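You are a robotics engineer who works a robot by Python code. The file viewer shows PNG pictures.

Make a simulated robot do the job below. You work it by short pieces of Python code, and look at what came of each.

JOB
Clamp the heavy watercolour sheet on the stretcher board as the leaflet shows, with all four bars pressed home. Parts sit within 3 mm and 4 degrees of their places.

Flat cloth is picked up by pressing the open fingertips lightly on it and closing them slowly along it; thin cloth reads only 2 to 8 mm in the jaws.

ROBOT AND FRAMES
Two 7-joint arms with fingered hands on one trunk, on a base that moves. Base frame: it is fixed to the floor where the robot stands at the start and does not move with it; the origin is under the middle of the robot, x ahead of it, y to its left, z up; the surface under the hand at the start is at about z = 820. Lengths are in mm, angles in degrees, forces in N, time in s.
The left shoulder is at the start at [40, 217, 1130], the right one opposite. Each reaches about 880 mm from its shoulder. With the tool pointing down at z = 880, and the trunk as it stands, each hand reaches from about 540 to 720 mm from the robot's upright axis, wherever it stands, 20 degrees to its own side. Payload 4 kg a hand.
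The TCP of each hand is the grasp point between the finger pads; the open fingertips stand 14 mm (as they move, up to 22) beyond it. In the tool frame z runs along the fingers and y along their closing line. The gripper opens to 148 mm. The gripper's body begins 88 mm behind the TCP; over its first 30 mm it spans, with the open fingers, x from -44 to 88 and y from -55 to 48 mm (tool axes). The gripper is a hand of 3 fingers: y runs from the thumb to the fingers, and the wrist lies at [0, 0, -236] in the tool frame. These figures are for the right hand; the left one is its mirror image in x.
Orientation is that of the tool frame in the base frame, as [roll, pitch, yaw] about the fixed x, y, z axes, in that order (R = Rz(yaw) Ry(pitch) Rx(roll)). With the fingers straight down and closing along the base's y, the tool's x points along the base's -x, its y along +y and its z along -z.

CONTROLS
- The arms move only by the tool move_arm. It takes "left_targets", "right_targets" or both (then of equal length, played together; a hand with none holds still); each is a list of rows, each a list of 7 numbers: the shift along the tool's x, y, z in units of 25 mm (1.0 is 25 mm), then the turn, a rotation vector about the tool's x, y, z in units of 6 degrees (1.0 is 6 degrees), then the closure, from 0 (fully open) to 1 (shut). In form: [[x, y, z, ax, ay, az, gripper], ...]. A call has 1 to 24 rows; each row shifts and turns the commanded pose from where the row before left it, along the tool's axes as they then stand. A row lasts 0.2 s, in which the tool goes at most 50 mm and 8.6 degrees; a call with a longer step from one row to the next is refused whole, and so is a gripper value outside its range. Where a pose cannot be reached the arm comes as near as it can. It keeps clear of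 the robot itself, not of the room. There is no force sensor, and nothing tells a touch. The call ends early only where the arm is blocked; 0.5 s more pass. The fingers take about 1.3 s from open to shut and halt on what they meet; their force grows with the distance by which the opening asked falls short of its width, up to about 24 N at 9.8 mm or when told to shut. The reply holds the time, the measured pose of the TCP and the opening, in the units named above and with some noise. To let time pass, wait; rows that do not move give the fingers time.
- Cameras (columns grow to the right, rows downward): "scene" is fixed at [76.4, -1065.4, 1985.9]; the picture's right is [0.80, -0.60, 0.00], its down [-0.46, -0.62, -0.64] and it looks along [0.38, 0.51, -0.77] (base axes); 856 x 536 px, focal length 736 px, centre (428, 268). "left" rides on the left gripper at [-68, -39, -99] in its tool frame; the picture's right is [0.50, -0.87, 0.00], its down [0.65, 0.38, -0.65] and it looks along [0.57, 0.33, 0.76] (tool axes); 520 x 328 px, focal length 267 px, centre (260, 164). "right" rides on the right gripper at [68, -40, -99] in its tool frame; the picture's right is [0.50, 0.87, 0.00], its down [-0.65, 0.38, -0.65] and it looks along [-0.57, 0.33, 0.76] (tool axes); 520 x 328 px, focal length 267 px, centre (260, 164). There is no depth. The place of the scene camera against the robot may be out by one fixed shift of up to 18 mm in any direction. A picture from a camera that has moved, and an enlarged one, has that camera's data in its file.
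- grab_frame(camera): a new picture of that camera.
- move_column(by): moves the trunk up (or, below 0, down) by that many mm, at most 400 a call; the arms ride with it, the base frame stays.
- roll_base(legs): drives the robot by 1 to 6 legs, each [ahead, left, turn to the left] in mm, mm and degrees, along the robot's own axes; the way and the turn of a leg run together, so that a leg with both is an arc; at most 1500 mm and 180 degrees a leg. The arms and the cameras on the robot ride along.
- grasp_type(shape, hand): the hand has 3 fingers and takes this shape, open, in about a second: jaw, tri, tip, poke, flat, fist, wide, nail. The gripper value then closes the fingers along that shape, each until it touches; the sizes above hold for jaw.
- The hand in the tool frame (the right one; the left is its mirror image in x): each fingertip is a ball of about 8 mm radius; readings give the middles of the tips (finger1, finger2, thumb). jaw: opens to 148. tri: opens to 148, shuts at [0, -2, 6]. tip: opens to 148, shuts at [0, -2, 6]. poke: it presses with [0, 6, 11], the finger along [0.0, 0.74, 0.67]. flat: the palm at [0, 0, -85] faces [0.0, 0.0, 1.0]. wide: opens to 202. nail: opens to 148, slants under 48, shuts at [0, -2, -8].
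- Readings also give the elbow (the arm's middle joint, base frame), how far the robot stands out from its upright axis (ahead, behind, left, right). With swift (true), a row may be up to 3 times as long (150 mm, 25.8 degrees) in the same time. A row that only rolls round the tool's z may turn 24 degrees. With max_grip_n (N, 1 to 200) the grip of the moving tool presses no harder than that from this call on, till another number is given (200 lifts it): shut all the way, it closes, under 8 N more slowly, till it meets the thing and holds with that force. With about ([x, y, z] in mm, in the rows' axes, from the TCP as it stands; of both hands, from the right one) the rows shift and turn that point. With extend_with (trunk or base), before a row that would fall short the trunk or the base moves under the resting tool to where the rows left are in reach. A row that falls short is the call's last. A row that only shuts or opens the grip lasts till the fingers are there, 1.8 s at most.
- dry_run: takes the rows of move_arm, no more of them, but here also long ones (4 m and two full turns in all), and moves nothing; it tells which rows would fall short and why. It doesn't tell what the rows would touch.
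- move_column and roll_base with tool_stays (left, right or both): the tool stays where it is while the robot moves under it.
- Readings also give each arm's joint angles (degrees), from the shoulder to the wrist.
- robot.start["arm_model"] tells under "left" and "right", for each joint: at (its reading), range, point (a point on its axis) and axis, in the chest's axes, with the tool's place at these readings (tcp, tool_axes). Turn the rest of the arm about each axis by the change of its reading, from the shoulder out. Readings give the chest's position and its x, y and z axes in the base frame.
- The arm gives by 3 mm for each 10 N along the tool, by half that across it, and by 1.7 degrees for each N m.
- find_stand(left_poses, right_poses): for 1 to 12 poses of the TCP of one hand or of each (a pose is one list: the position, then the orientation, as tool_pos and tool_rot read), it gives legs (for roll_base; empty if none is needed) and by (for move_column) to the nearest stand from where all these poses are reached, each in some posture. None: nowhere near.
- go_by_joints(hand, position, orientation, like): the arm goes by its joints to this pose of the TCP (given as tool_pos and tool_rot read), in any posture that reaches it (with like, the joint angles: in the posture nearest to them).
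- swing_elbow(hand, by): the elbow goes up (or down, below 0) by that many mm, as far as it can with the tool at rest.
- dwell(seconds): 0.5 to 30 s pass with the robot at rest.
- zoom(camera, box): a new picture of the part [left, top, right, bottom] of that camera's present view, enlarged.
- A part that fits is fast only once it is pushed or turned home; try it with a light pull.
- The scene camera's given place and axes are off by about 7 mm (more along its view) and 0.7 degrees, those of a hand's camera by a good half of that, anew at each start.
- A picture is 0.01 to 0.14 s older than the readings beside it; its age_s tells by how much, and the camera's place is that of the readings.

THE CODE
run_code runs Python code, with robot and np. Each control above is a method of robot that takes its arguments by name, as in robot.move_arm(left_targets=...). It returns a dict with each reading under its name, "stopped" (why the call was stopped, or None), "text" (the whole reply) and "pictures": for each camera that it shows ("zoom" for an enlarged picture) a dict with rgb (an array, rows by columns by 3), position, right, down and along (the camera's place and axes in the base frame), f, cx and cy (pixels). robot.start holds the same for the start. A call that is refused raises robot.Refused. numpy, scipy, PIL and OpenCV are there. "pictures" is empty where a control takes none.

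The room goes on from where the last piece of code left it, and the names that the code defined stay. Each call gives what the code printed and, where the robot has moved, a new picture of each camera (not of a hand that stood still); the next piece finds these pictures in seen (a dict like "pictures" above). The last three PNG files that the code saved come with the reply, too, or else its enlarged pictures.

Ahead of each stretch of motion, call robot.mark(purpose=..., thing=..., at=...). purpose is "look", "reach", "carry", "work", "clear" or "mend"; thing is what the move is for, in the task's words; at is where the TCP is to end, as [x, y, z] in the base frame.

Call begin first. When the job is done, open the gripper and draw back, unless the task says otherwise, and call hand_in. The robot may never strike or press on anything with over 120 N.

Request:
begin()

```text
The code runs in /workdir/runs/start0.
time: 0.0
left_tool_pos: [497.5, -57.1, 1128.7]
left_tool_rot: [179.9, 0.0, -180.0]
left_width: 147.6
left_shape: jaw
left_fingertips: [[-70.8, 41.2, 6.8], [71.1, 40.8, 5.4], [0.1, -82.9, 6.2]]
left_joint angles: [121.8, -0.6, -97.7, 64.4, -98.6, 119.4, -65.8]
left_elbow: [354.1, 184.0, 1318.7]
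right_tool_pos: [362.5, -376.7, 1142.4]
right_tool_rot: [180.0, -0.1, -179.9]
right_width: 148.1
right_shape: jaw
right_fingertips: [[71.0, 41.6, 5.9], [-71.2, 41.3, 5.8], [0.1, -82.0, 5.4]]
right_joint angles: [-3.9, 139.7, 10.6, 107.4, -69.9, 95.3, 80.7]
right_elbow: [86.9, -449.0, 1410.8]
trunk travel left (down, up): [-300.0, 206.0]
robot x, y, heading: [-2.2, -0.4, 0.2]
stands out: [592.0, 276.0, 276.0, 528.0]
chest position: [3.7, -2.3, 1127.7]
chest axes: [[1.0, 0.0, -0.0038], [0.0, 1.0, 0.0018], [0.0038, -0.0018, 1.0]]
at 0 s; pictures: scene, right, left
```

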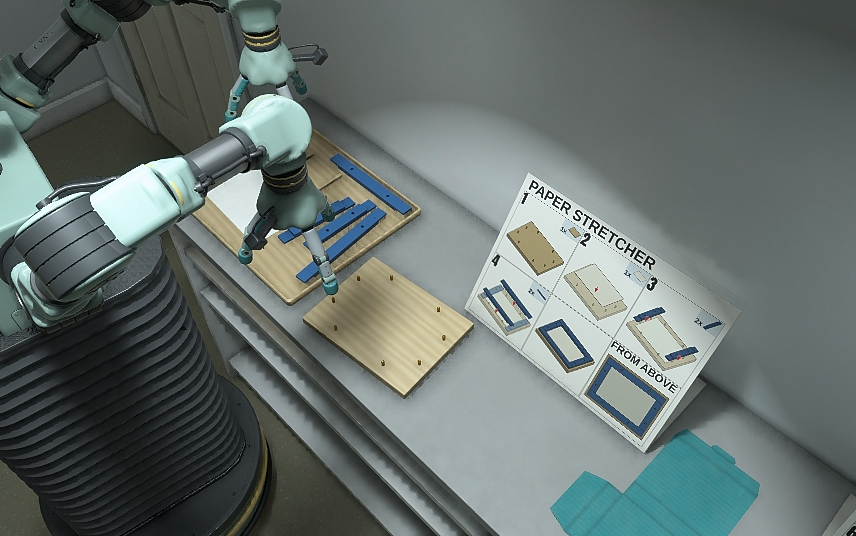

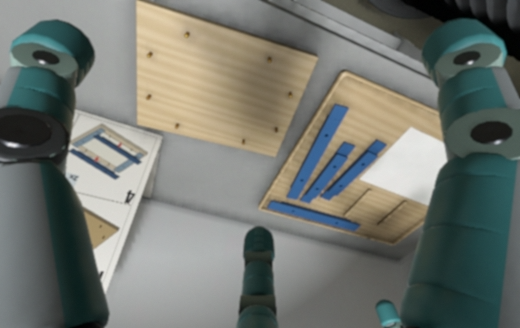

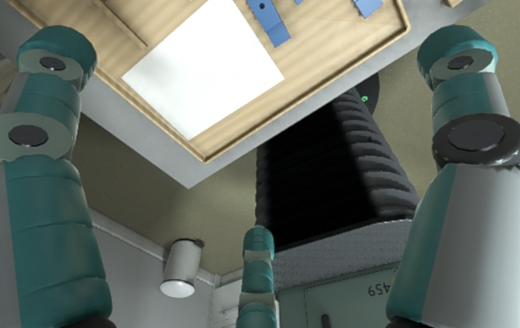

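```python
print(robot.start.keys())
print(robot.start['arm_model'])
for c,p in robot.start['pictures'].items():
    print(c,{k:v for k,v in p.items() if k!='rgb'})
r=robot.zoom(camera='scene',box=[460,160,750,460])
print(r['text'])
r=robot.zoom(camera='scene',box=[170,110,430,320])
r=robot.zoom(camera='scene',box=[290,245,490,405])
```

```text
dict_keys(['stopped', 'text', 'time', 'left_tool_pos', 'left_tool_rot', 'left_width', 'left_shape', 'left_fingertips', 'left_joint angles', 'left_elbow', 'right_tool_pos', 'right_tool_rot', 'right_width', 'right_shape', 'right_fingertips', 'right_joint angles', 'right_elbow', 'trunk travel left (down, up)', 'robot x, y, heading', 'stands out', 'chest position', 'chest axes', 'pictures', 'arm_model'])
{'left': {'at': [121.81, -0.6, -97.74, 64.4, -98.61, 119.37, -65.78], 'range': [[-66.0, 170.0], [-23.0, 147.0], [-147.0, 147.0], [2.0, 144.0], [-164.0, 164.0], [-164.0, 164.0], [-172.0, 172.0]], 'point': [[35.7, 148.4, 0.7], [35.7, 218.6, 0.6], [128.6, 217.6, 58.7], [347.2, 185.3, 190.7], [407.0, 118.1, 217.5], [486.8, -51.5, 240.7], [487.2, -51.6, 185.7]], 'axis': [[0.0, -1.0, 0.0018], [-0.5303, 0.0015, 0.8478], [-0.8477, 0.0095, -0.5303], [0.5267, 0.1332, -0.8396], [-0.4228, 0.8979, -0.1228], [0.3517, 0.7911, 0.5005], [-0.0067, 0.0026, 1.0]], 'slides': [False, False, False, False, False, False, False], 'tcp': [488.4, -52.1, 5.1], 'tool_axes': [[-1.0, -0.0002, -0.0067], [-0.0002, 1.0, -0.0026], [0.0067, -0.0026, -1.0]]}, 'right': {'at': [-3.88, 139.73, 10.63, 107.42, -69.86, 95.31, 80.68], 'range': [[-66.0, 170.0], [-23.0, 147.0], [-147.0, 147.0], [2.0, 144.0], [-164.0, 164.0], [-164.0, 164.0], [-172.0, 172.0]], 'point': [[35.7, -144.4, 1.2], [35.7, -214.5, 1.3], [41.1, -285.2, 84.9], [83.3, -445.9, 281.5], [176.1, -434.0, 288.4], [351.5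, -372.2, 255.3], [351.8, -372.2, 200.3]], 'axis': [[0.0, -1.0, 0.0018], [-0.998, 0.0001, 0.0639], [0.0488, -0.645, 0.7626], [-0.1434, 0.7511, 0.6445], [0.9285, 0.3274, -0.175], [0.1432, 0.8538, -0.5005], [0.0067, -0.0015, -1.0]], 'slides': [False, False, False, False, False, False, False], 'tcp': [353.0, -372.5, 19.6], 'tool_axes': [[-1.0, -0.0005, -0.0067], [-0.0005, 1.0, -0.0015], [0.0067, -0.0015, -1.0]]}}
scene {'position': array([   76.4, -1065.4,  1985.9]), 'right': array([ 0.7992, -0.601 ,  0.    ]), 'down': array([-0.4634, -0.6162, -0.6368]), 'along': array([ 0.3828,  0.509 , -0.771 ]), 'f': 736.3, 'cx': 428.0, 'cy': 268.0, 'age_s': 0.08}
right {'position': array([ 293. , -416.1, 1242.1]), 'right': array([-0.5008,  0.8656,  0.0036]), 'down': array([0.6568, 0.3773, 0.6529]), 'along': array([ 0.5638,  0.3294, -0.7574]), 'f': 267.0, 'cx': 260.0, 'cy': 164.0, 'age_s': 0.027}
left {'position': array([ 566.4,  -95.9, 1227.8]), 'right': array([-0.5011, -0.8654, -0.0013]), 'down': array([-0.6547,  0.3782,  0.6545]), 'along': array([-0.5659,  0.3288, -0.7561]), 'f': 267.0, 'cx': 260.0, 'cy': 164.0, 'age_s': 0.041}
1.79 times; it has an f, cx and cy of its own
at 0 s; pictures: 002_zoom.png, 003_zoom.png, 004_zoom.png
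```

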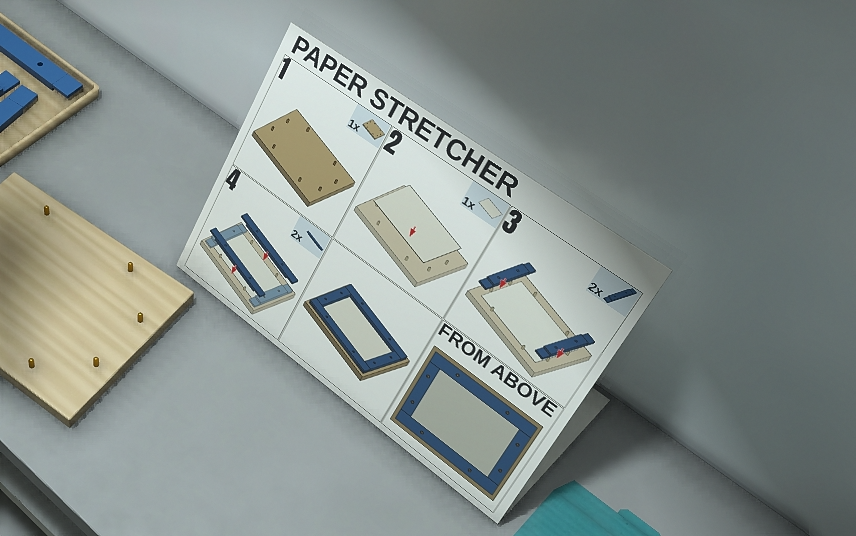

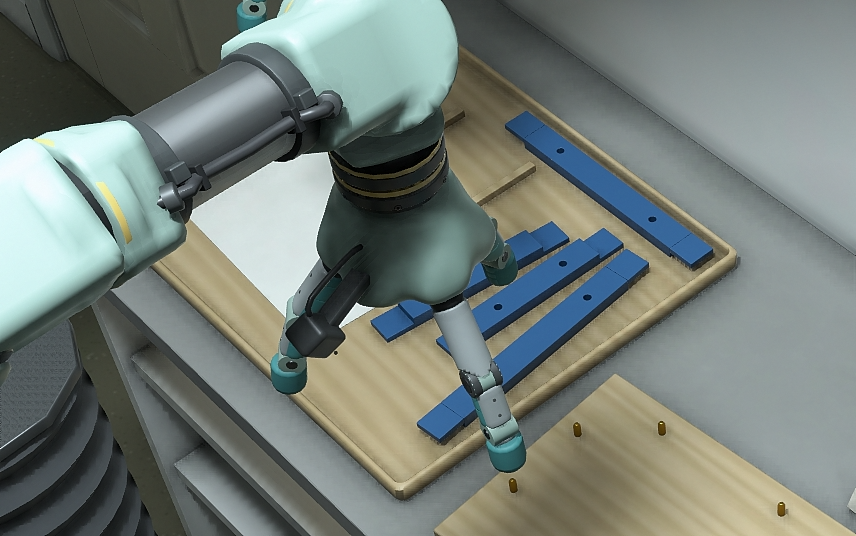

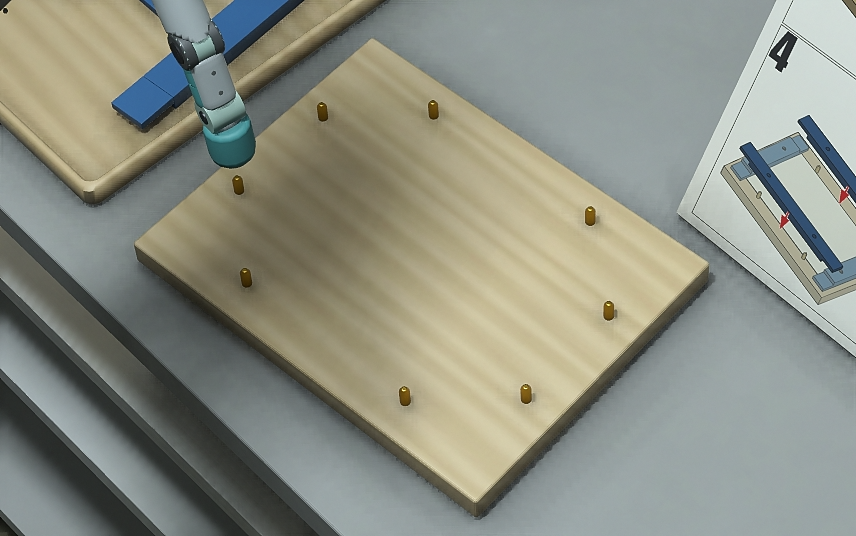

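```python
r=robot.zoom(camera='scene',box=[550,245,660,335])
r=robot.zoom(camera='scene',box=[610,290,730,385])
r=robot.zoom(camera='scene',box=[465,262,605,385])
```

```text
at 0 s; pictures: 005_zoom.png, 006_zoom.png, 007_zoom.png
```

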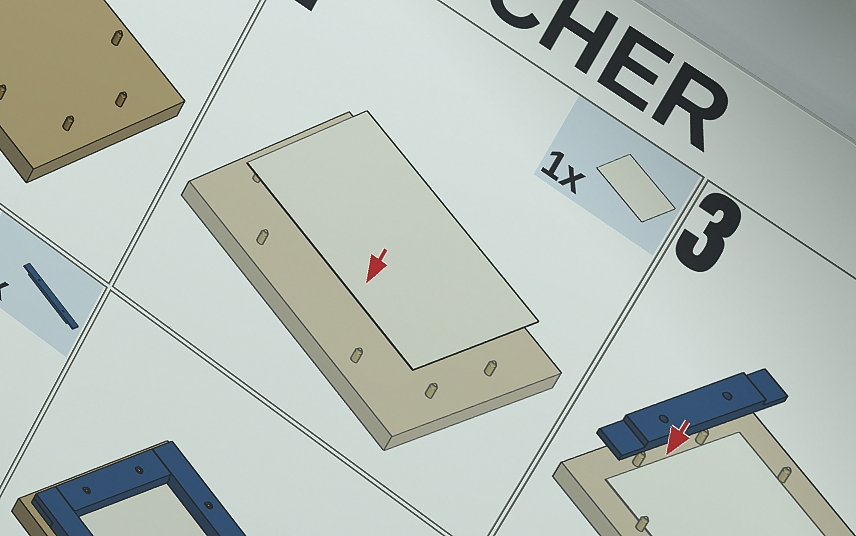

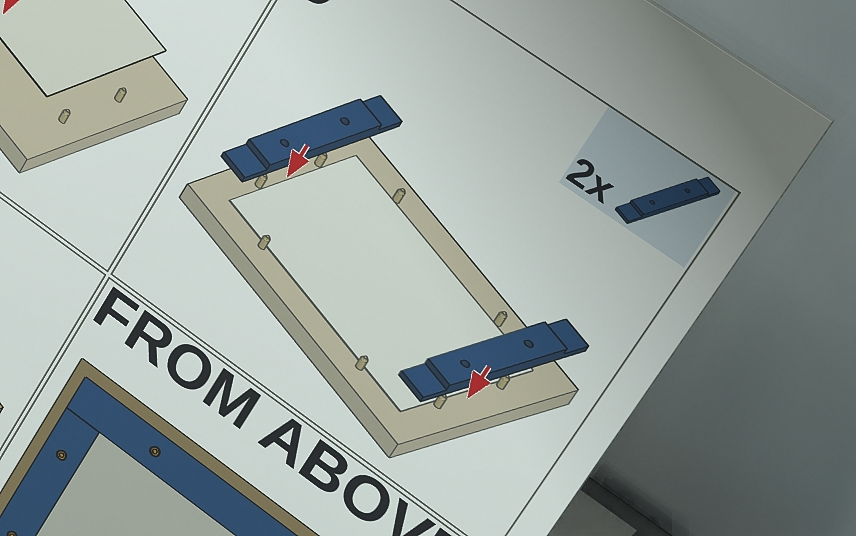

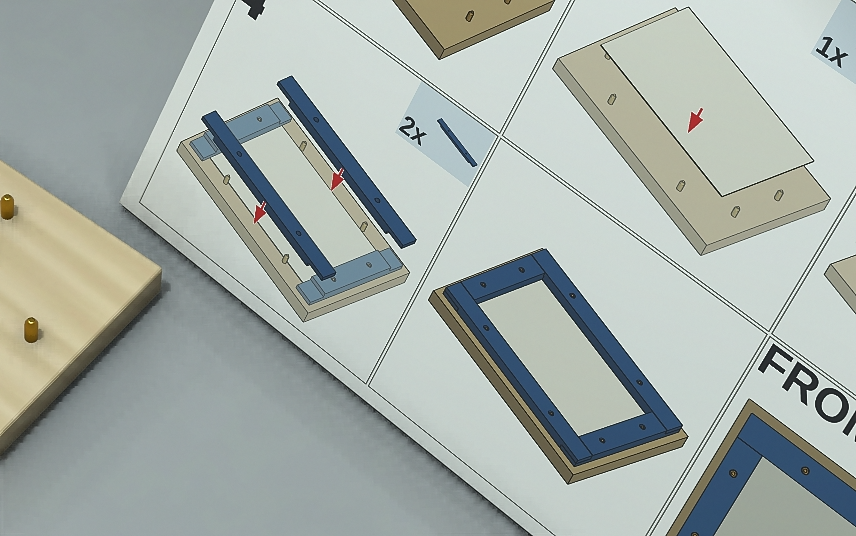

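```python
r=robot.zoom(camera='scene',box=[570,340,690,450])
r=robot.zoom(camera='right',box=[250,60,450,260])
r=robot.zoom(camera='left',box=[80,0,420,190])
```

```text
at 0 s; pictures: 008_zoom.png, 009_zoom.png, 010_zoom.png
```

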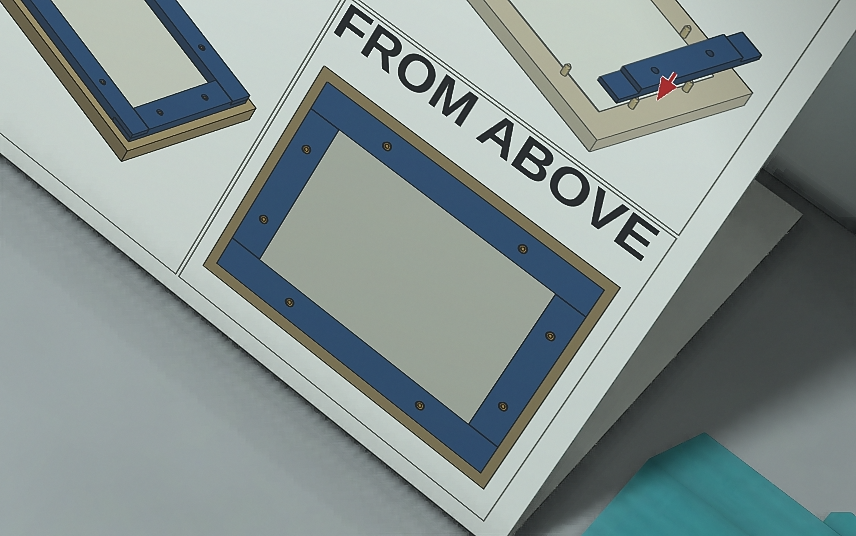

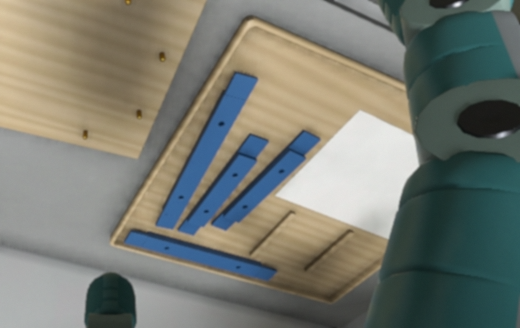

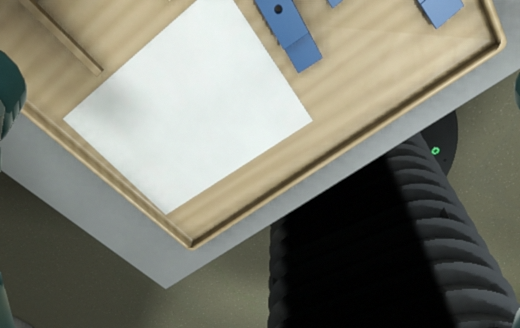

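```python
import cv2, pickle
from PIL import Image
S0=robot.start['pictures']
def Z(cam,box):
    r=robot.zoom(camera=cam,box=box); return r['pictures']['zoom']
z1=Z('scene',[180,140,300,270])
z2=Z('scene',[290,120,430,230])
z3=Z('scene',[265,190,395,300])
```

```text
at 0 s; pictures: 011_zoom.png, 012_zoom.png, 013_zoom.png
```

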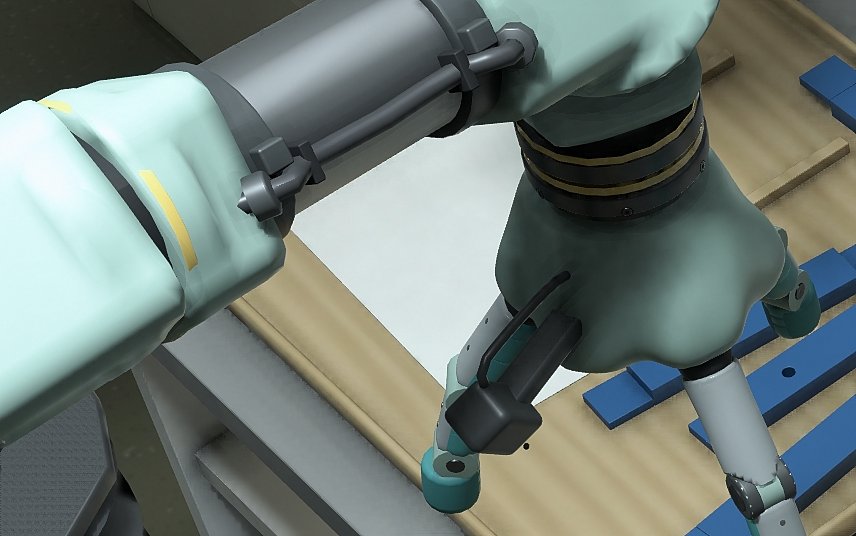

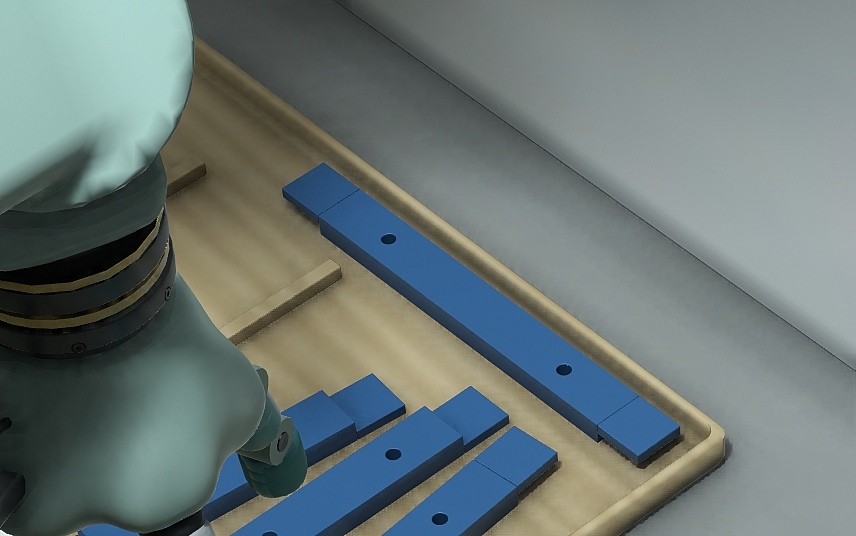

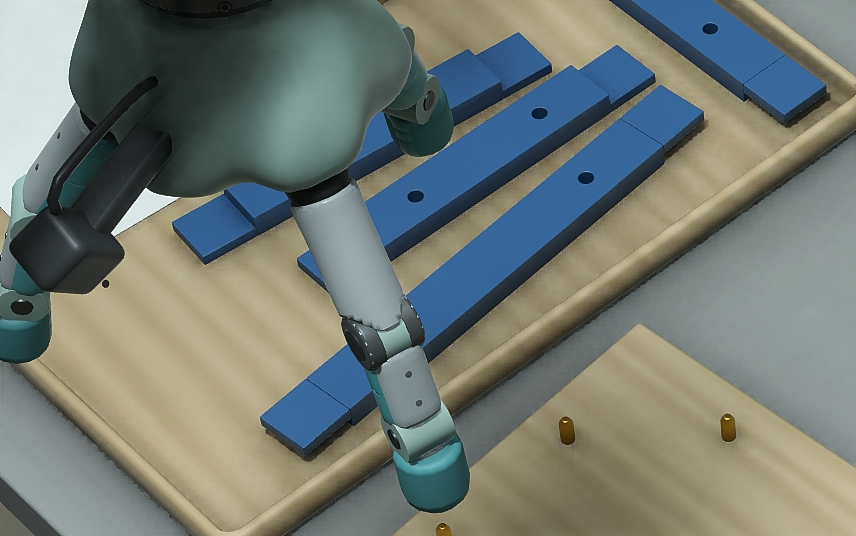

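```python
def ray(p,u,v):
    d=np.array(p['along'])+np.array(p['right'])*(u-p['cx'])/p['f']+np.array(p['down'])*(v-p['cy'])/p['f']
    return np.array(p['position'],float), d/np.linalg.norm(d)
def onz(p,u,v,z):
    o,d=ray(p,u,v); return o+d*(z-o[2])/d[2]
def proj(p,X):
    X=np.array(X,float)-np.array(p['position'])
    z=X@np.array(p['along'])
    return np.array([p['cx']+p['f']*(X@np.array(p['right']))/z, p['cy']+p['f']*(X@np.array(p['down']))/z]).T
def tri(obs):
    A=np.zeros((3,3));b=np.zeros(3)
    for p,u,v in obs:
        o,d=ray(p,u,v);M=np.eye(3)-np.outer(d,d);A+=M;b+=M@o
    X=np.linalg.solve(A,b)
    res=[]
    for p,u,v in obs:
        o,d=ray(p,u,v);res.append(np.linalg.norm((X-o)-d*((X-o)@d)))
    return X,np.round(res,1)
def ortho(p,x0,x1,y0,y1,z,s=2.0):
    # top view: picture up = +x, left = +y
    xs=np.arange(x1,x0,-1/s);ys=np.arange(y1,y0,-1/s)
    X,Y=np.meshgrid(xs,ys,indexing='ij')
    P=np.stack([X,Y,np.full_like(X,z)],-1).reshape(-1,3)
    uv=proj(p,P).reshape(len(xs),len(ys),2).astype(np.float32)
    return cv2.remap(np.ascontiguousarray(p['rgb']),uv[...,0]-0.5*0,uv[...,1],cv2.INTER_CUBIC)
np.set_printoptions(precision=1,suppress=True,linewidth=160)
zb=Z('scene',[290,245,490,405])
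zl=Z('left',[110,0,300,150])
zr=Z('right',[120,0,330,170])
for p in (zb,zl,zr): print({k:v for k,v in p.items() if k!='rgb'})
```

```text
{'position': array([   76.4, -1065.4,  1985.9]), 'right': array([ 0.8, -0.6,  0. ]), 'down': array([-0.5, -0.6, -0.6]), 'along': array([ 0.4,  0.5, -0.8]), 'f': 2466.7, 'cx': 555.3, 'cy': 77.0, 'age_s': 0.08}
{'position': array([ 566.4,  -95.9, 1227.8]), 'right': array([-0.5, -0.9, -0. ]), 'down': array([-0.7,  0.4,  0.7]), 'along': array([-0.6,  0.3, -0.8]), 'f': 583.9, 'cx': 380.3, 'cy': 358.6, 'age_s': 0.041}
{'position': array([ 293. , -416.1, 1242.1]), 'right': array([-0.5,  0.9,  0. ]), 'down': array([0.7, 0.4, 0.7]), 'along': array([ 0.6,  0.3, -0.8]), 'f': 515.2, 'cx': 327.5, 'cy': 316.4, 'age_s': 0.027}
at 0 s; pictures: 014_zoom.png, 015_zoom.png, 016_zoom.png
```

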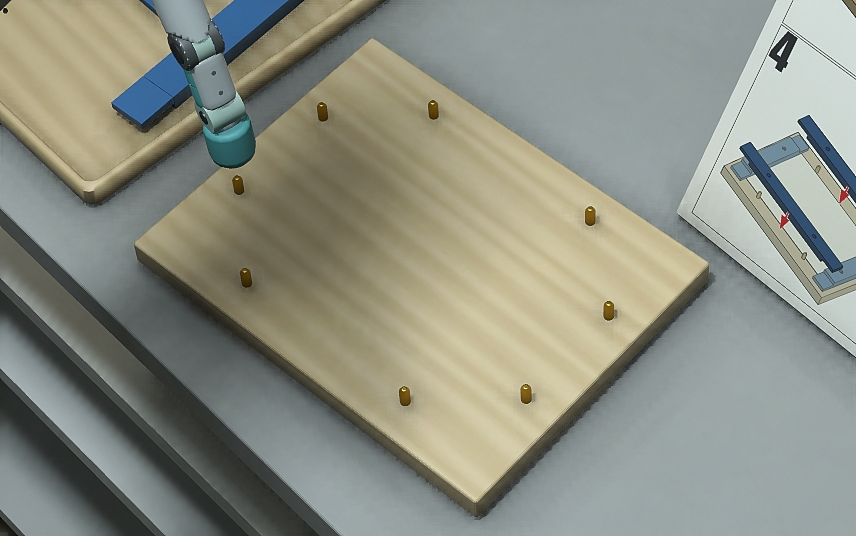

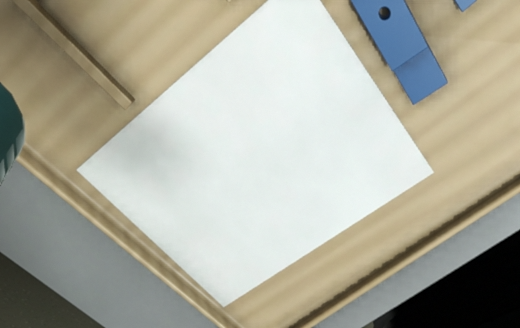

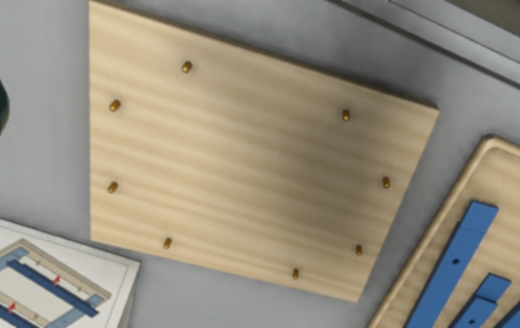

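```python
cs=[(135,243),(372,39),(709,265),(478,502)]; cr=[(438,108),(358,301),(91,240),(90,0)]
for a,b in zip(cs,cr): print('corner',*tri([(zb,*a),(zr,*b)]))
ps=[(404,389),(245,270),(238,177),(322,104),(433,102),(590,208),(608,303),(526,386)]
pr=[(186,70),(346,118),(386,185),(359,252),(296,276),(166,246),(111,190),(113,108)]
for a,b in zip(ps,pr): print('pin',*tri([(zb,*a),(zr,*b)]))
for z in (820,830,840):
    print(z,'sheet L',[onz(zl,*q,z) for q in [(77,170),(224,306),(433,172)]])
zr2=Z('right',[250,60,450,260])
for z in (820,830,840):
    print(z,'sheet R',[onz(zr2,*q,z) for q in [(360,111),(276,195)]])
ims=[ortho(S0[c],250,750,-600,200,828,1.2) for c in ('scene','left','right')]
for c,i in zip(('scene','left','right'),ims): Image.fromarray(i).save(f'o_{c}.png')
```

```text
corner [ 366.2 -286.3  874.4] [4.5 4.5]
corner [ 574.8 -213.3  826.1] [6.1 6.1]
corner [ 628.4 -473.3  836.9] [4.9 4.9]
corner [ 431.9 -519.7  844.4] [4.5 4.5]
pin [ 435.8 -447.7  859.9] [4.3 4.3]
pin [ 406.2 -336.3  869.1] [4.7 4.7]
pin [ 436.4 -280.8  869. ] [5.9 5.9]
pin [ 509.4 -256.7  853.4] [7. 7.]
pin [ 565.4 -291.4  847.5] [7. 7.]
pin [ 590.5 -410.8  852.2] [6.3 6.3]
pin [ 558.4 -468.5  854.1] [5.6 5.6]
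pin [ 489.4 -484.8  856.9] [5.1 5.1]
820 sheet L [array([526.7, 180.9, 820. ]), array([379.8, 167.6, 820. ]), array([396.6, -41.1, 820. ])]
830 sheet L [array([527.7, 174.1, 830. ]), array([384.4, 161.1, 830. ]), array([400.8, -42.4, 830. ])]
840 sheet L [array([528.6, 167.3, 840. ]), array([389. , 154.7, 840. ]), array([405. , -43.7, 840. ])]
820 sheet R [array([388.6, -32.4, 820. ]), array([535.4, -20.9, 820. ])]
830 sheet R [array([386.4, -41.5, 830. ]), array([529.7, -30.3, 830. ])]
840 sheet R [array([384.1, -50.6, 840. ]), array([523.9, -39.6, 840. ])]
at 0 s; pictures: o_scene.png, o_left.png, o_right.png
```

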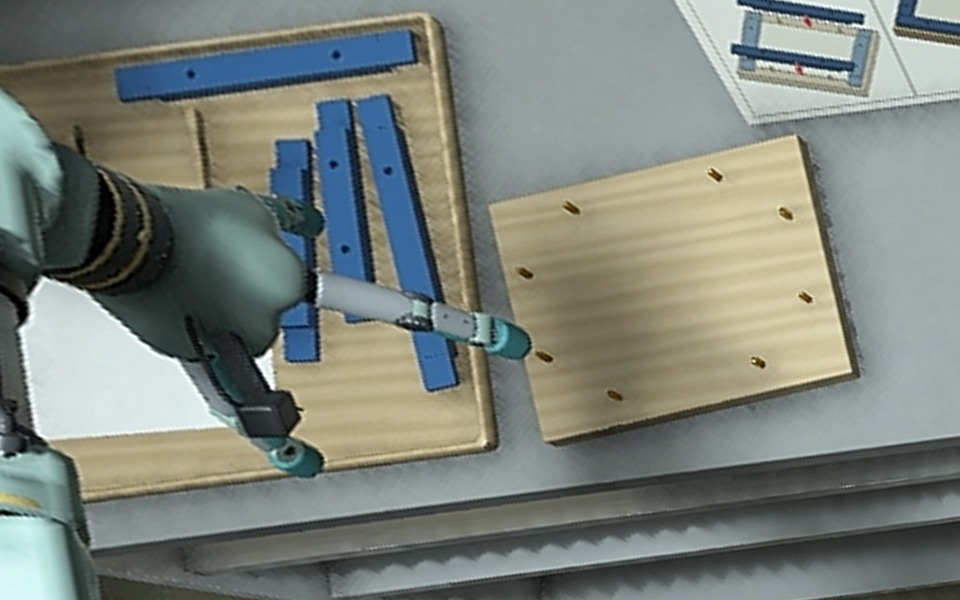

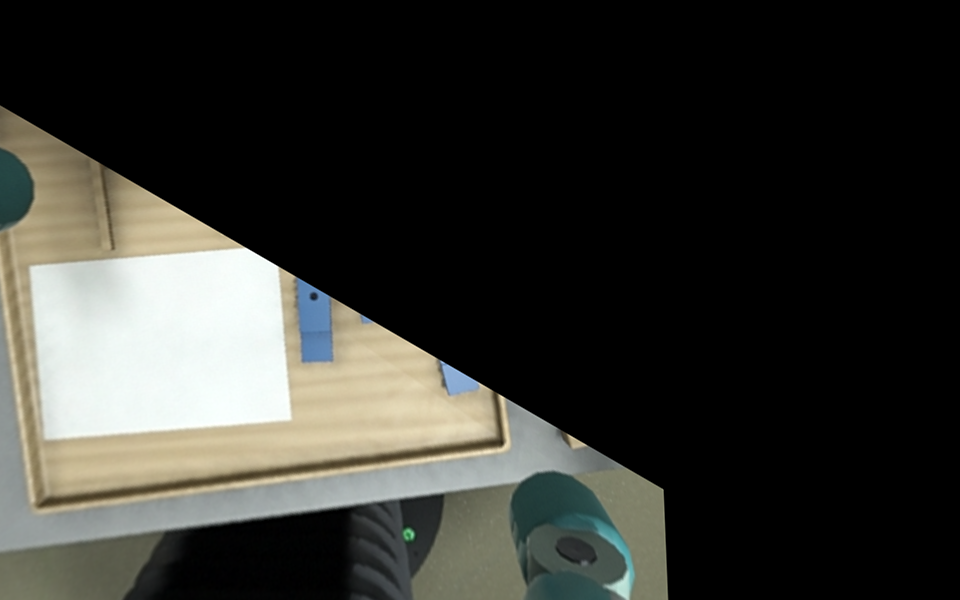

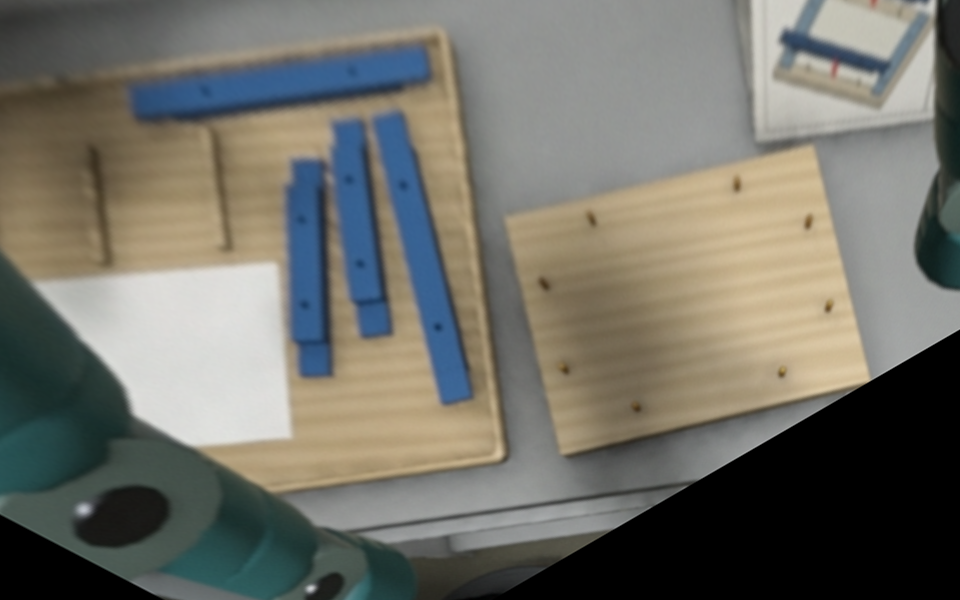

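```python
za=Z('left',[110,50,200,110])
zb2=Z('left',[160,95,260,170])
zc=Z('scene',[195,180,275,250])
```

```text
at 0 s; pictures: 018_zoom.png, 019_zoom.png, 020_zoom.png
```

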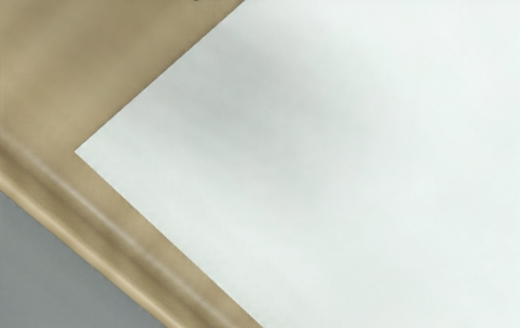

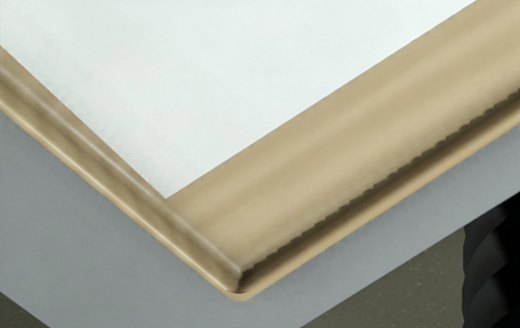

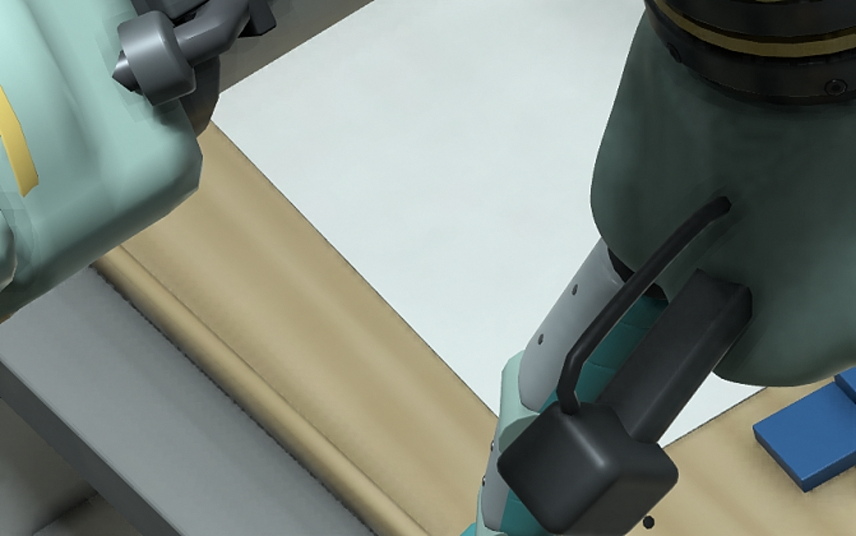

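```python
zd=Z('right',[335,120,435,230])
ze=Z('left',[225,0,315,95])
zf=Z('scene',[240,200,310,255])
```

```text
at 0 s; pictures: 021_zoom.png, 022_zoom.png, 023_zoom.png
```

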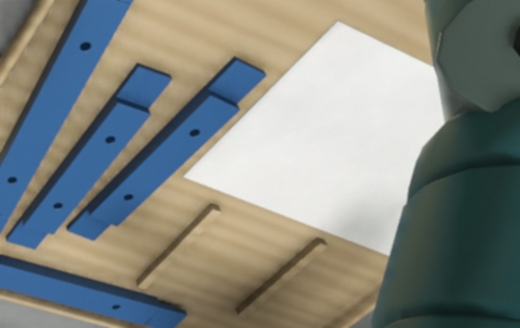

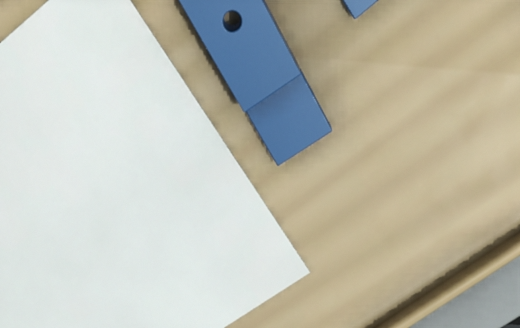

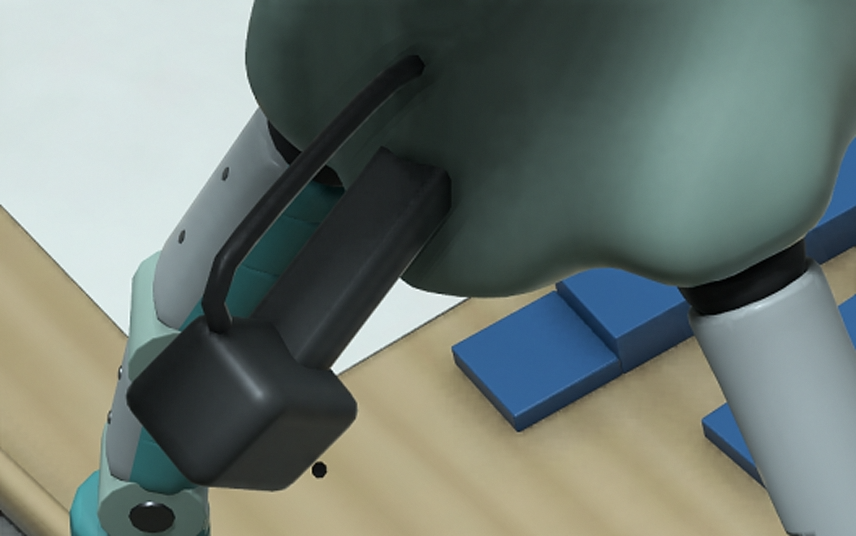

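```python
print('lapL',*tri([(ze,277,165),(zd,266,74)]))
print('lapR',*tri([(ze,331,131),(zd,234,57)]))
print('sheet',*tri([(ze,310,272),(zd,337,20)]))
print('hole',*tri([(ze,232,20),(zd,195,132.5)]))
print('bar2 end',*tri([(ze,355,18),(zd,171,75)]))
print('lapL s',*tri([(ze,277,165),(zf,452,348)]))
print('lapR s',*tri([(ze,331,131),(zf,516,417)]))
for z in (815,820,825,830,835):
    print(z,'L',onz(ze,310,272,z),onz(ze,133,0,z),'S',onz(zf,338,372,z),onz(zf,468,298,z),'| lap L',onz(ze,277,165,z),'S',onz(zf,452,348,z))
print(onz(zf,516,417,830),onz(zf,519,430,825),onz(zf,519,430,824),onz(zf,617,353,830),onz(zf,622,370,824))
```

```text
lapL [441.8 -47.4 822.6] [5.2 5.2]
lapR [442.7 -73.5 820.8] [4.4 4.4]
sheet [391.  -37.9 818.5] [5.2 5.2]
hole [499.1 -58.2 830.7] [5.5 5.5]
bar2 end [474.6 -99.  820.9] [5.1 5.1]
lapL s [448.4 -50.7 838.7] [3. 3.]
lapR s [449.4 -75.6 838.5] [2.6 2.6]
815 L [394.1 -40.8 815. ] [525.9 -30.5 815. ] S [430.7 -18.3 815. ] [464.4 -16.2 815. ] | lap L [443.9 -50.  815. ] S [454.1 -27.1 815. ]
820 L [396.2 -41.5 820. ] [526.4 -31.3 820. ] S [429.2 -22.8 820. ] [462.7 -20.7 820. ] | lap L [445.4 -50.5 820. ] S [452.5 -31.6 820. ]
825 L [398.2 -42.1 825. ] [526.9 -32.1 825. ] S [427.7 -27.3 825. ] [461.  -25.2 825. ] | lap L [446.8 -51.1 825. ] S [450.9 -36.  825. ]
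830 L [400.3 -42.8 830. ] [527.4 -32.9 830. ] S [426.1 -31.8 830. ] [459.4 -29.7 830. ] | lap L [448.3 -51.6 830. ] S [449.3 -40.4 830. ]
835 L [402.4 -43.5 835. ] [527.9 -33.7 835. ] S [424.6 -36.2 835. ] [457.7 -34.1 835. ] | lap L [449.8 -52.2 835. ] S [447.7 -44.9 835. ]
[450.4 -66.2 830. ] [450.6 -65.6 825. ] [451.  -64.7 824. ] [477.2 -63.2 830. ] [477.6 -63.  824. ]
at 0 s; pictures: none, as the robot has not moved
```

```python
zL=Z('left',[200,0,360,100]); zR=Z('right',[335,100,445,200])
a=ortho(zL,350,520,-130,20,818,5);b=ortho(zR,350,520,-130,20,818,5)
def enh(i):
    g=i.astype(float).mean(2); g=cv2.GaussianBlur(g,(0,0),3)
    m=cv2.GaussianBlur(g,(0,0),40)
    return np.clip(128+(g-m)*6,0,255).astype(np.uint8)
Image.fromarray(np.hstack([a,b])).save('a.png')
```

```text
at 0 s; pictures: a.png
```

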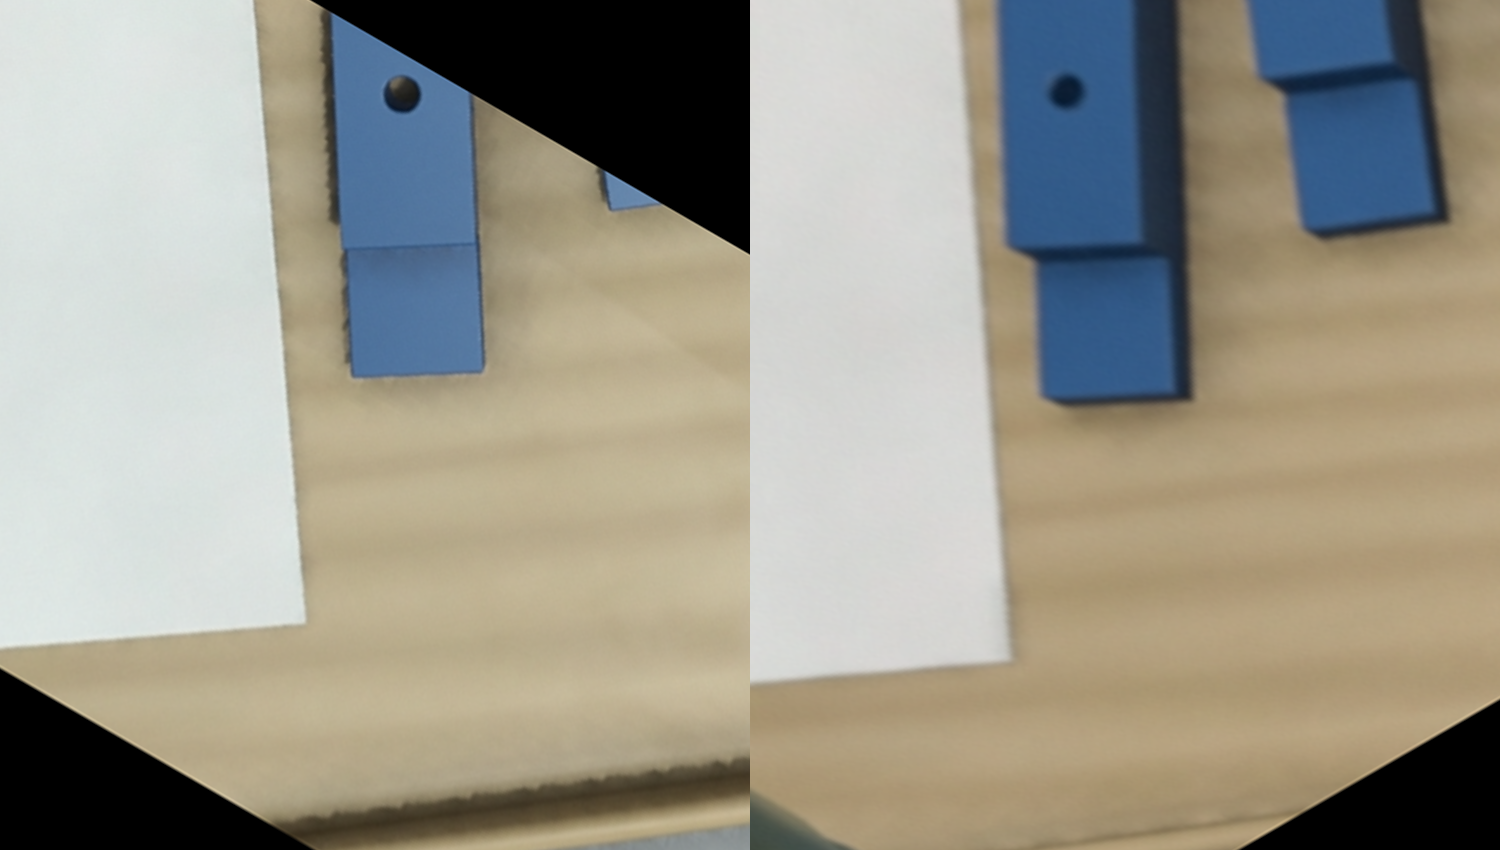

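```python
z_=Z('scene',[295,235,365,300])
z_=Z('scene',[215,65,325,135])
z_=Z('scene',[225,215,285,275])
```

```text
at 0 s; pictures: 026_zoom.png, 027_zoom.png, 028_zoom.png
```

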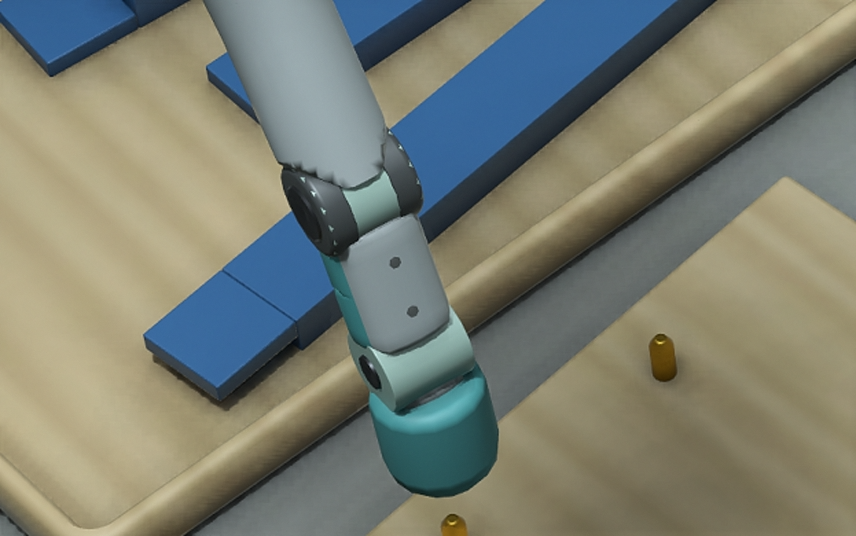

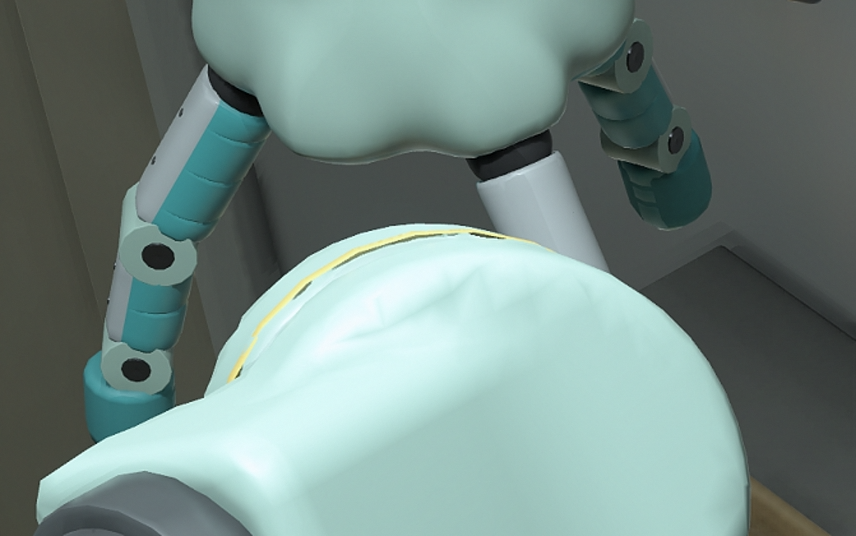

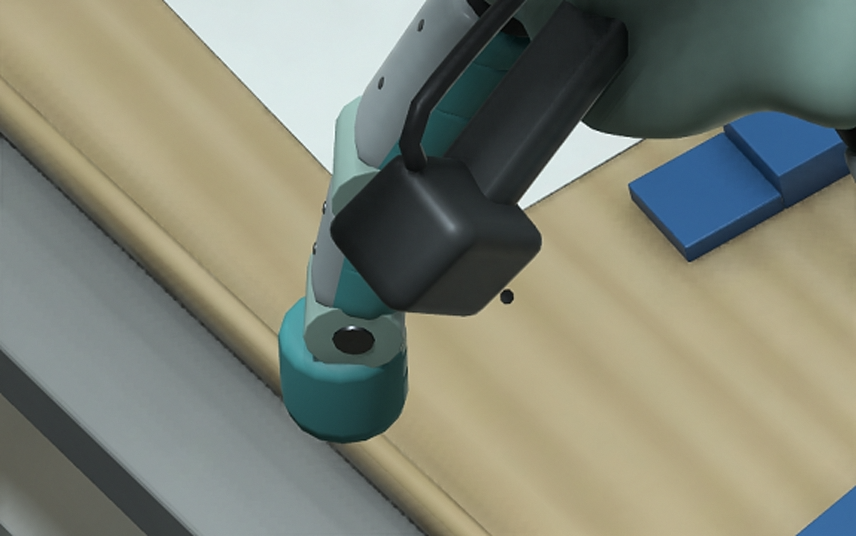

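```python
z_=Z('left',[200,205,320,300])
z_=Z('left',[0,10,160,170])
z_=Z('scene',[255,260,330,315])
```

```text
at 0 s; pictures: 029_zoom.png, 030_zoom.png, 031_zoom.png
```

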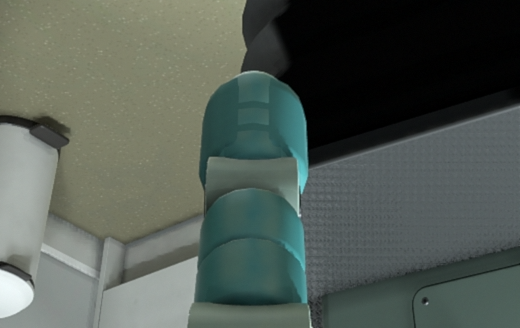

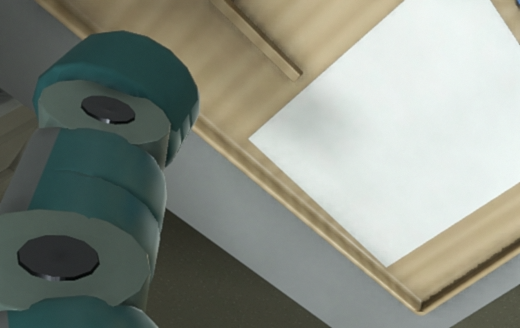

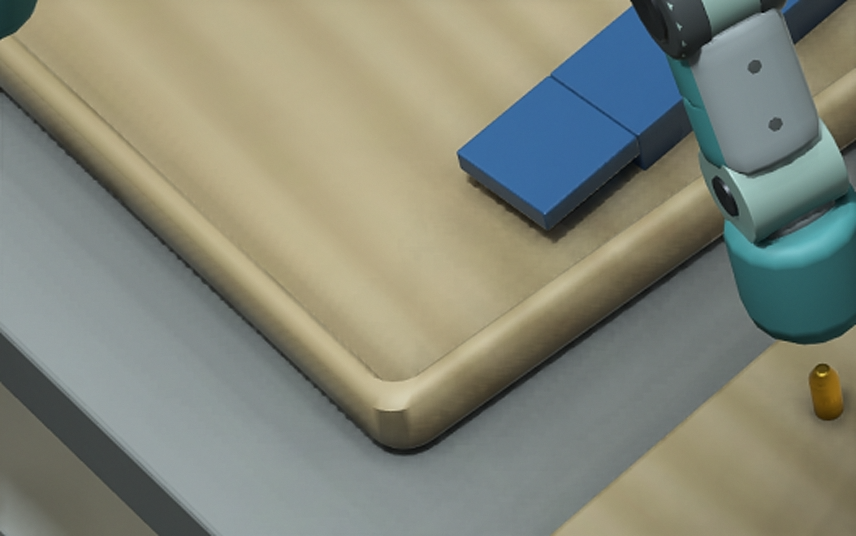

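```python
from scipy.spatial.transform import Rotation as Rot
from scipy.optimize import least_squares
AM=robot.start['arm_model']
def rpy2R(r): return Rot.from_euler('xyz',r,degrees=True).as_matrix()
def R2rpy(R): return Rot.from_matrix(R).as_euler('xyz',degrees=True)
def Rz(a): return Rot.from_euler('z',a,degrees=True).as_matrix()
Rdown=np.array([[-1,0,0],[0,1,0],[0,0,-1.]])
def Rd(yaw): return Rz(yaw)@Rdown
def pose(p,R): return [float(x) for x in p]+[float(x) for x in R2rpy(R)]
for yaw in (-90,0,90,180):
    print(yaw)
    for name,p in (('sheet',[457,66,832]),('bar',[540,-60,832]),('far',[690,-22,832]),('board',[505,-375,850])):
        for h in ('left','right'):
            try:
                r=robot.find_stand(**{h+'_poses':[pose(p,Rd(yaw))]})
                print('  ',name,h,r.get('legs'),r.get('by'))
            except Exception as e: print(name,h,e)
print(r['text'])
```

```text
-90
   sheet left [] 0.0
   sheet right [] 0.0
   bar left [[0.0, 0.0, -15.0]] 0.0
   bar right [[0.0, 75.0, 0.0]] 0.0
   far left [[0.0, 0.0, -60.0]] 0.0
   far right [[0.0, 0.0, 60.0]] 0.0
   board left [[75.0, -300.0, 0.0]] 0.0
   board right [] 0.0
0
   sheet left [] 0.0
   sheet right [] 0.0
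   bar left [[0.0, 0.0, -15.0]] 0.0
   bar right [[0.0, 75.0, 0.0]] 0.0
   far left [[0.0, 0.0, -60.0]] 0.0
   far right [[0.0, 0.0, 60.0]] 0.0
   board left [[75.0, -300.0, 0.0]] 0.0
   board right [] 0.0
90
   sheet left [] 0.0
   sheet right [] 0.0
   bar left [[0.0, 0.0, -15.0]] 0.0
   bar right [[0.0, 75.0, 0.0]] 0.0
   far left [[0.0, 0.0, -60.0]] 0.0
   far right [[0.0, 0.0, 60.0]] 0.0
   board left [[75.0, -300.0, 0.0]] 0.0
   board right [] 0.0
180
   sheet left [] 0.0
   sheet right [] 0.0
   bar left [[0.0, 0.0, -15.0]] 0.0
   bar right [[0.0, 75.0, 0.0]] 0.0
   far left [[0.0, 0.0, -60.0]] 0.0
   far right [[0.0, 0.0, 60.0]] 0.0
   board left [[75.0, -300.0, 0.0]] 0.0
   board right [] 0.0
legs: []
by: 0.0
at 0 s; pictures: scene
```

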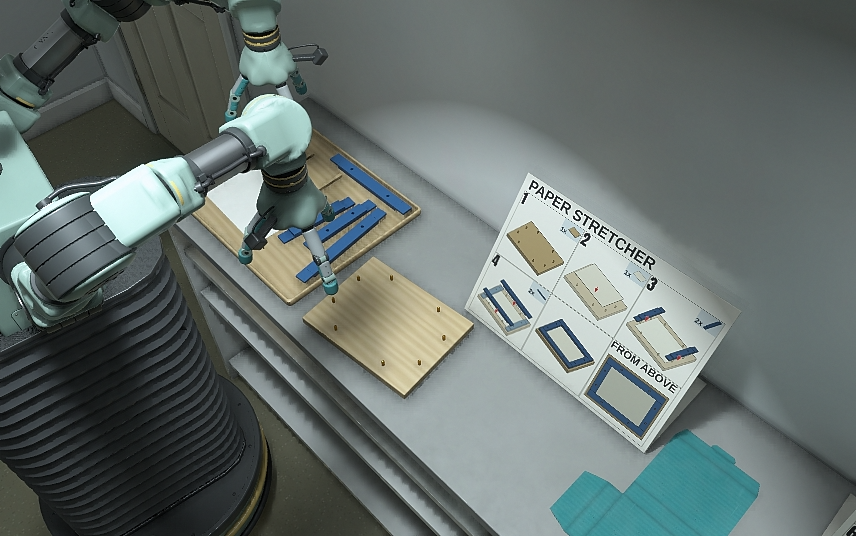

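```python
ST=dict(robot.start)
def upd(r):
    for k,v in r.items():
        if k not in('pictures','text'): ST[k]=v
    return r
def fk(h,q,full=False):
    m=AM[h];R=np.eye(3);t=np.zeros(3);pts=[]
    for i in range(7):
        a=np.array(m['axis'][i]);a=a/np.linalg.norm(a);p=np.array(m['point'][i])
        pts.append(R@p+t)
        Ri=Rot.from_rotvec(a*np.radians(q[i]-m['at'][i])).as_matrix()
        t=R@(p-Ri@p)+t;R=R@Ri
    P=R@np.array(m['tcp'])+t;RR=R@np.array(m['tool_axes']).T
    return (P,RR,pts) if full else (P,RR)
def chest(): return np.array(ST['chest position']),np.array(ST['chest axes']).T
def ik(h,p,R,q0=None,ch=None,w=0.02,margin=4):
    c,C=ch if ch else chest()
    pl=C.T@(np.array(p)-c);Rl=C.T@R
    q0=np.array(ST[h+'_joint angles'] if q0 is None else q0,float)
    rg=np.array(AM[h]['range'],float);lo=rg[:,0]+margin;hi=rg[:,1]-margin
    def f(q):
        P,RR=fk(h,q)
        return np.r_[P-pl,Rot.from_matrix(RR@Rl.T).as_rotvec()*200,w*(q-q0)]
    s=least_squares(f,np.clip(q0,lo+.01,hi-.01),bounds=(lo,hi),max_nfev=60)
    return s.x,np.linalg.norm(s.fun[:6])
c,C=chest()
for h in('left','right'):
    P,RR,pts=fk(h,ST[h+'_joint angles'],True);print(c+C@P,R2rpy(C@RR),c+C@pts[3])
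for h in('left','right'):
  for name,p in (('sheet',[457,66,832]),('bar',[540,-60,832]),('bar3',[540,-150,832]),('far',[690,-22,832]),('board',[505,-375,850])):
    for yaw in(0,):
        q,e=ik(h,p,Rd(yaw));P,RR,pts=fk(h,q,True);print(h,name,q,round(e,1),'elbow',c+C@pts[3])
import inspect
print([a for a in dir(robot) if not a.startswith('_')])
```

```text
[ 491.9  -54.5 1130.9] [-179.9    0.1  180. ] [ 351.6  182.7 1317.4]
[ 356.9 -375.2 1145.1] [180.    0.2 180. ] [  88.2 -448.9 1407.9]
left sheet [  90.1   22.8 -101.6  104.1 -121.1   94.3  -36.8] 0.0 elbow [ 387.4  330.9 1123. ]
left bar [  90.2   -1.5 -103.4   65.6 -112.    93.1  -51.4] 0.0 elbow [ 403.8  177.6 1122.9]
left bar3 [  88.8  -18.8 -105.2   41.6 -108.2   95.   -59.1] 0.0 elbow [ 375.6   71.2 1113.5]
left far [  85.1  -15.3  -99.3   11.  -111.1   91.7  -90.8] 32.4 elbow [ 382.    91.  1094.1]
left board [  81.5  -19.   -90.    60.2 -122.2   74.7  -30.8] 121.8 elbow [ 371.2   68.9 1078.9]
right sheet [ -62.   143.    50.5  127.4 -100.    36.   166.7] 194.7 elbow [ 318.3 -418.1 1255. ]
right bar [-62.  143.   45.2 114.6 -93.9  41.  148.1] 135.2 elbow [ 318.3 -419.6 1252.6]
right bar3 [-62.  143.   41.1 109.  -91.   46.4 137.7] 85.3 elbow [ 318.1 -420.9 1250.9]
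right far [-62.  143.   45.3 104.1 -88.4  32.5 141. ] 224.4 elbow [ 318.3 -419.6 1252.7]
right board [-57.  141.   20.5  92.1 -71.6  54.9  99.2] 0.0 elbow [ 298.6 -438.4 1262.8]
['Refused', 'start']
at 0 s; pictures: none, as the robot has not moved
```

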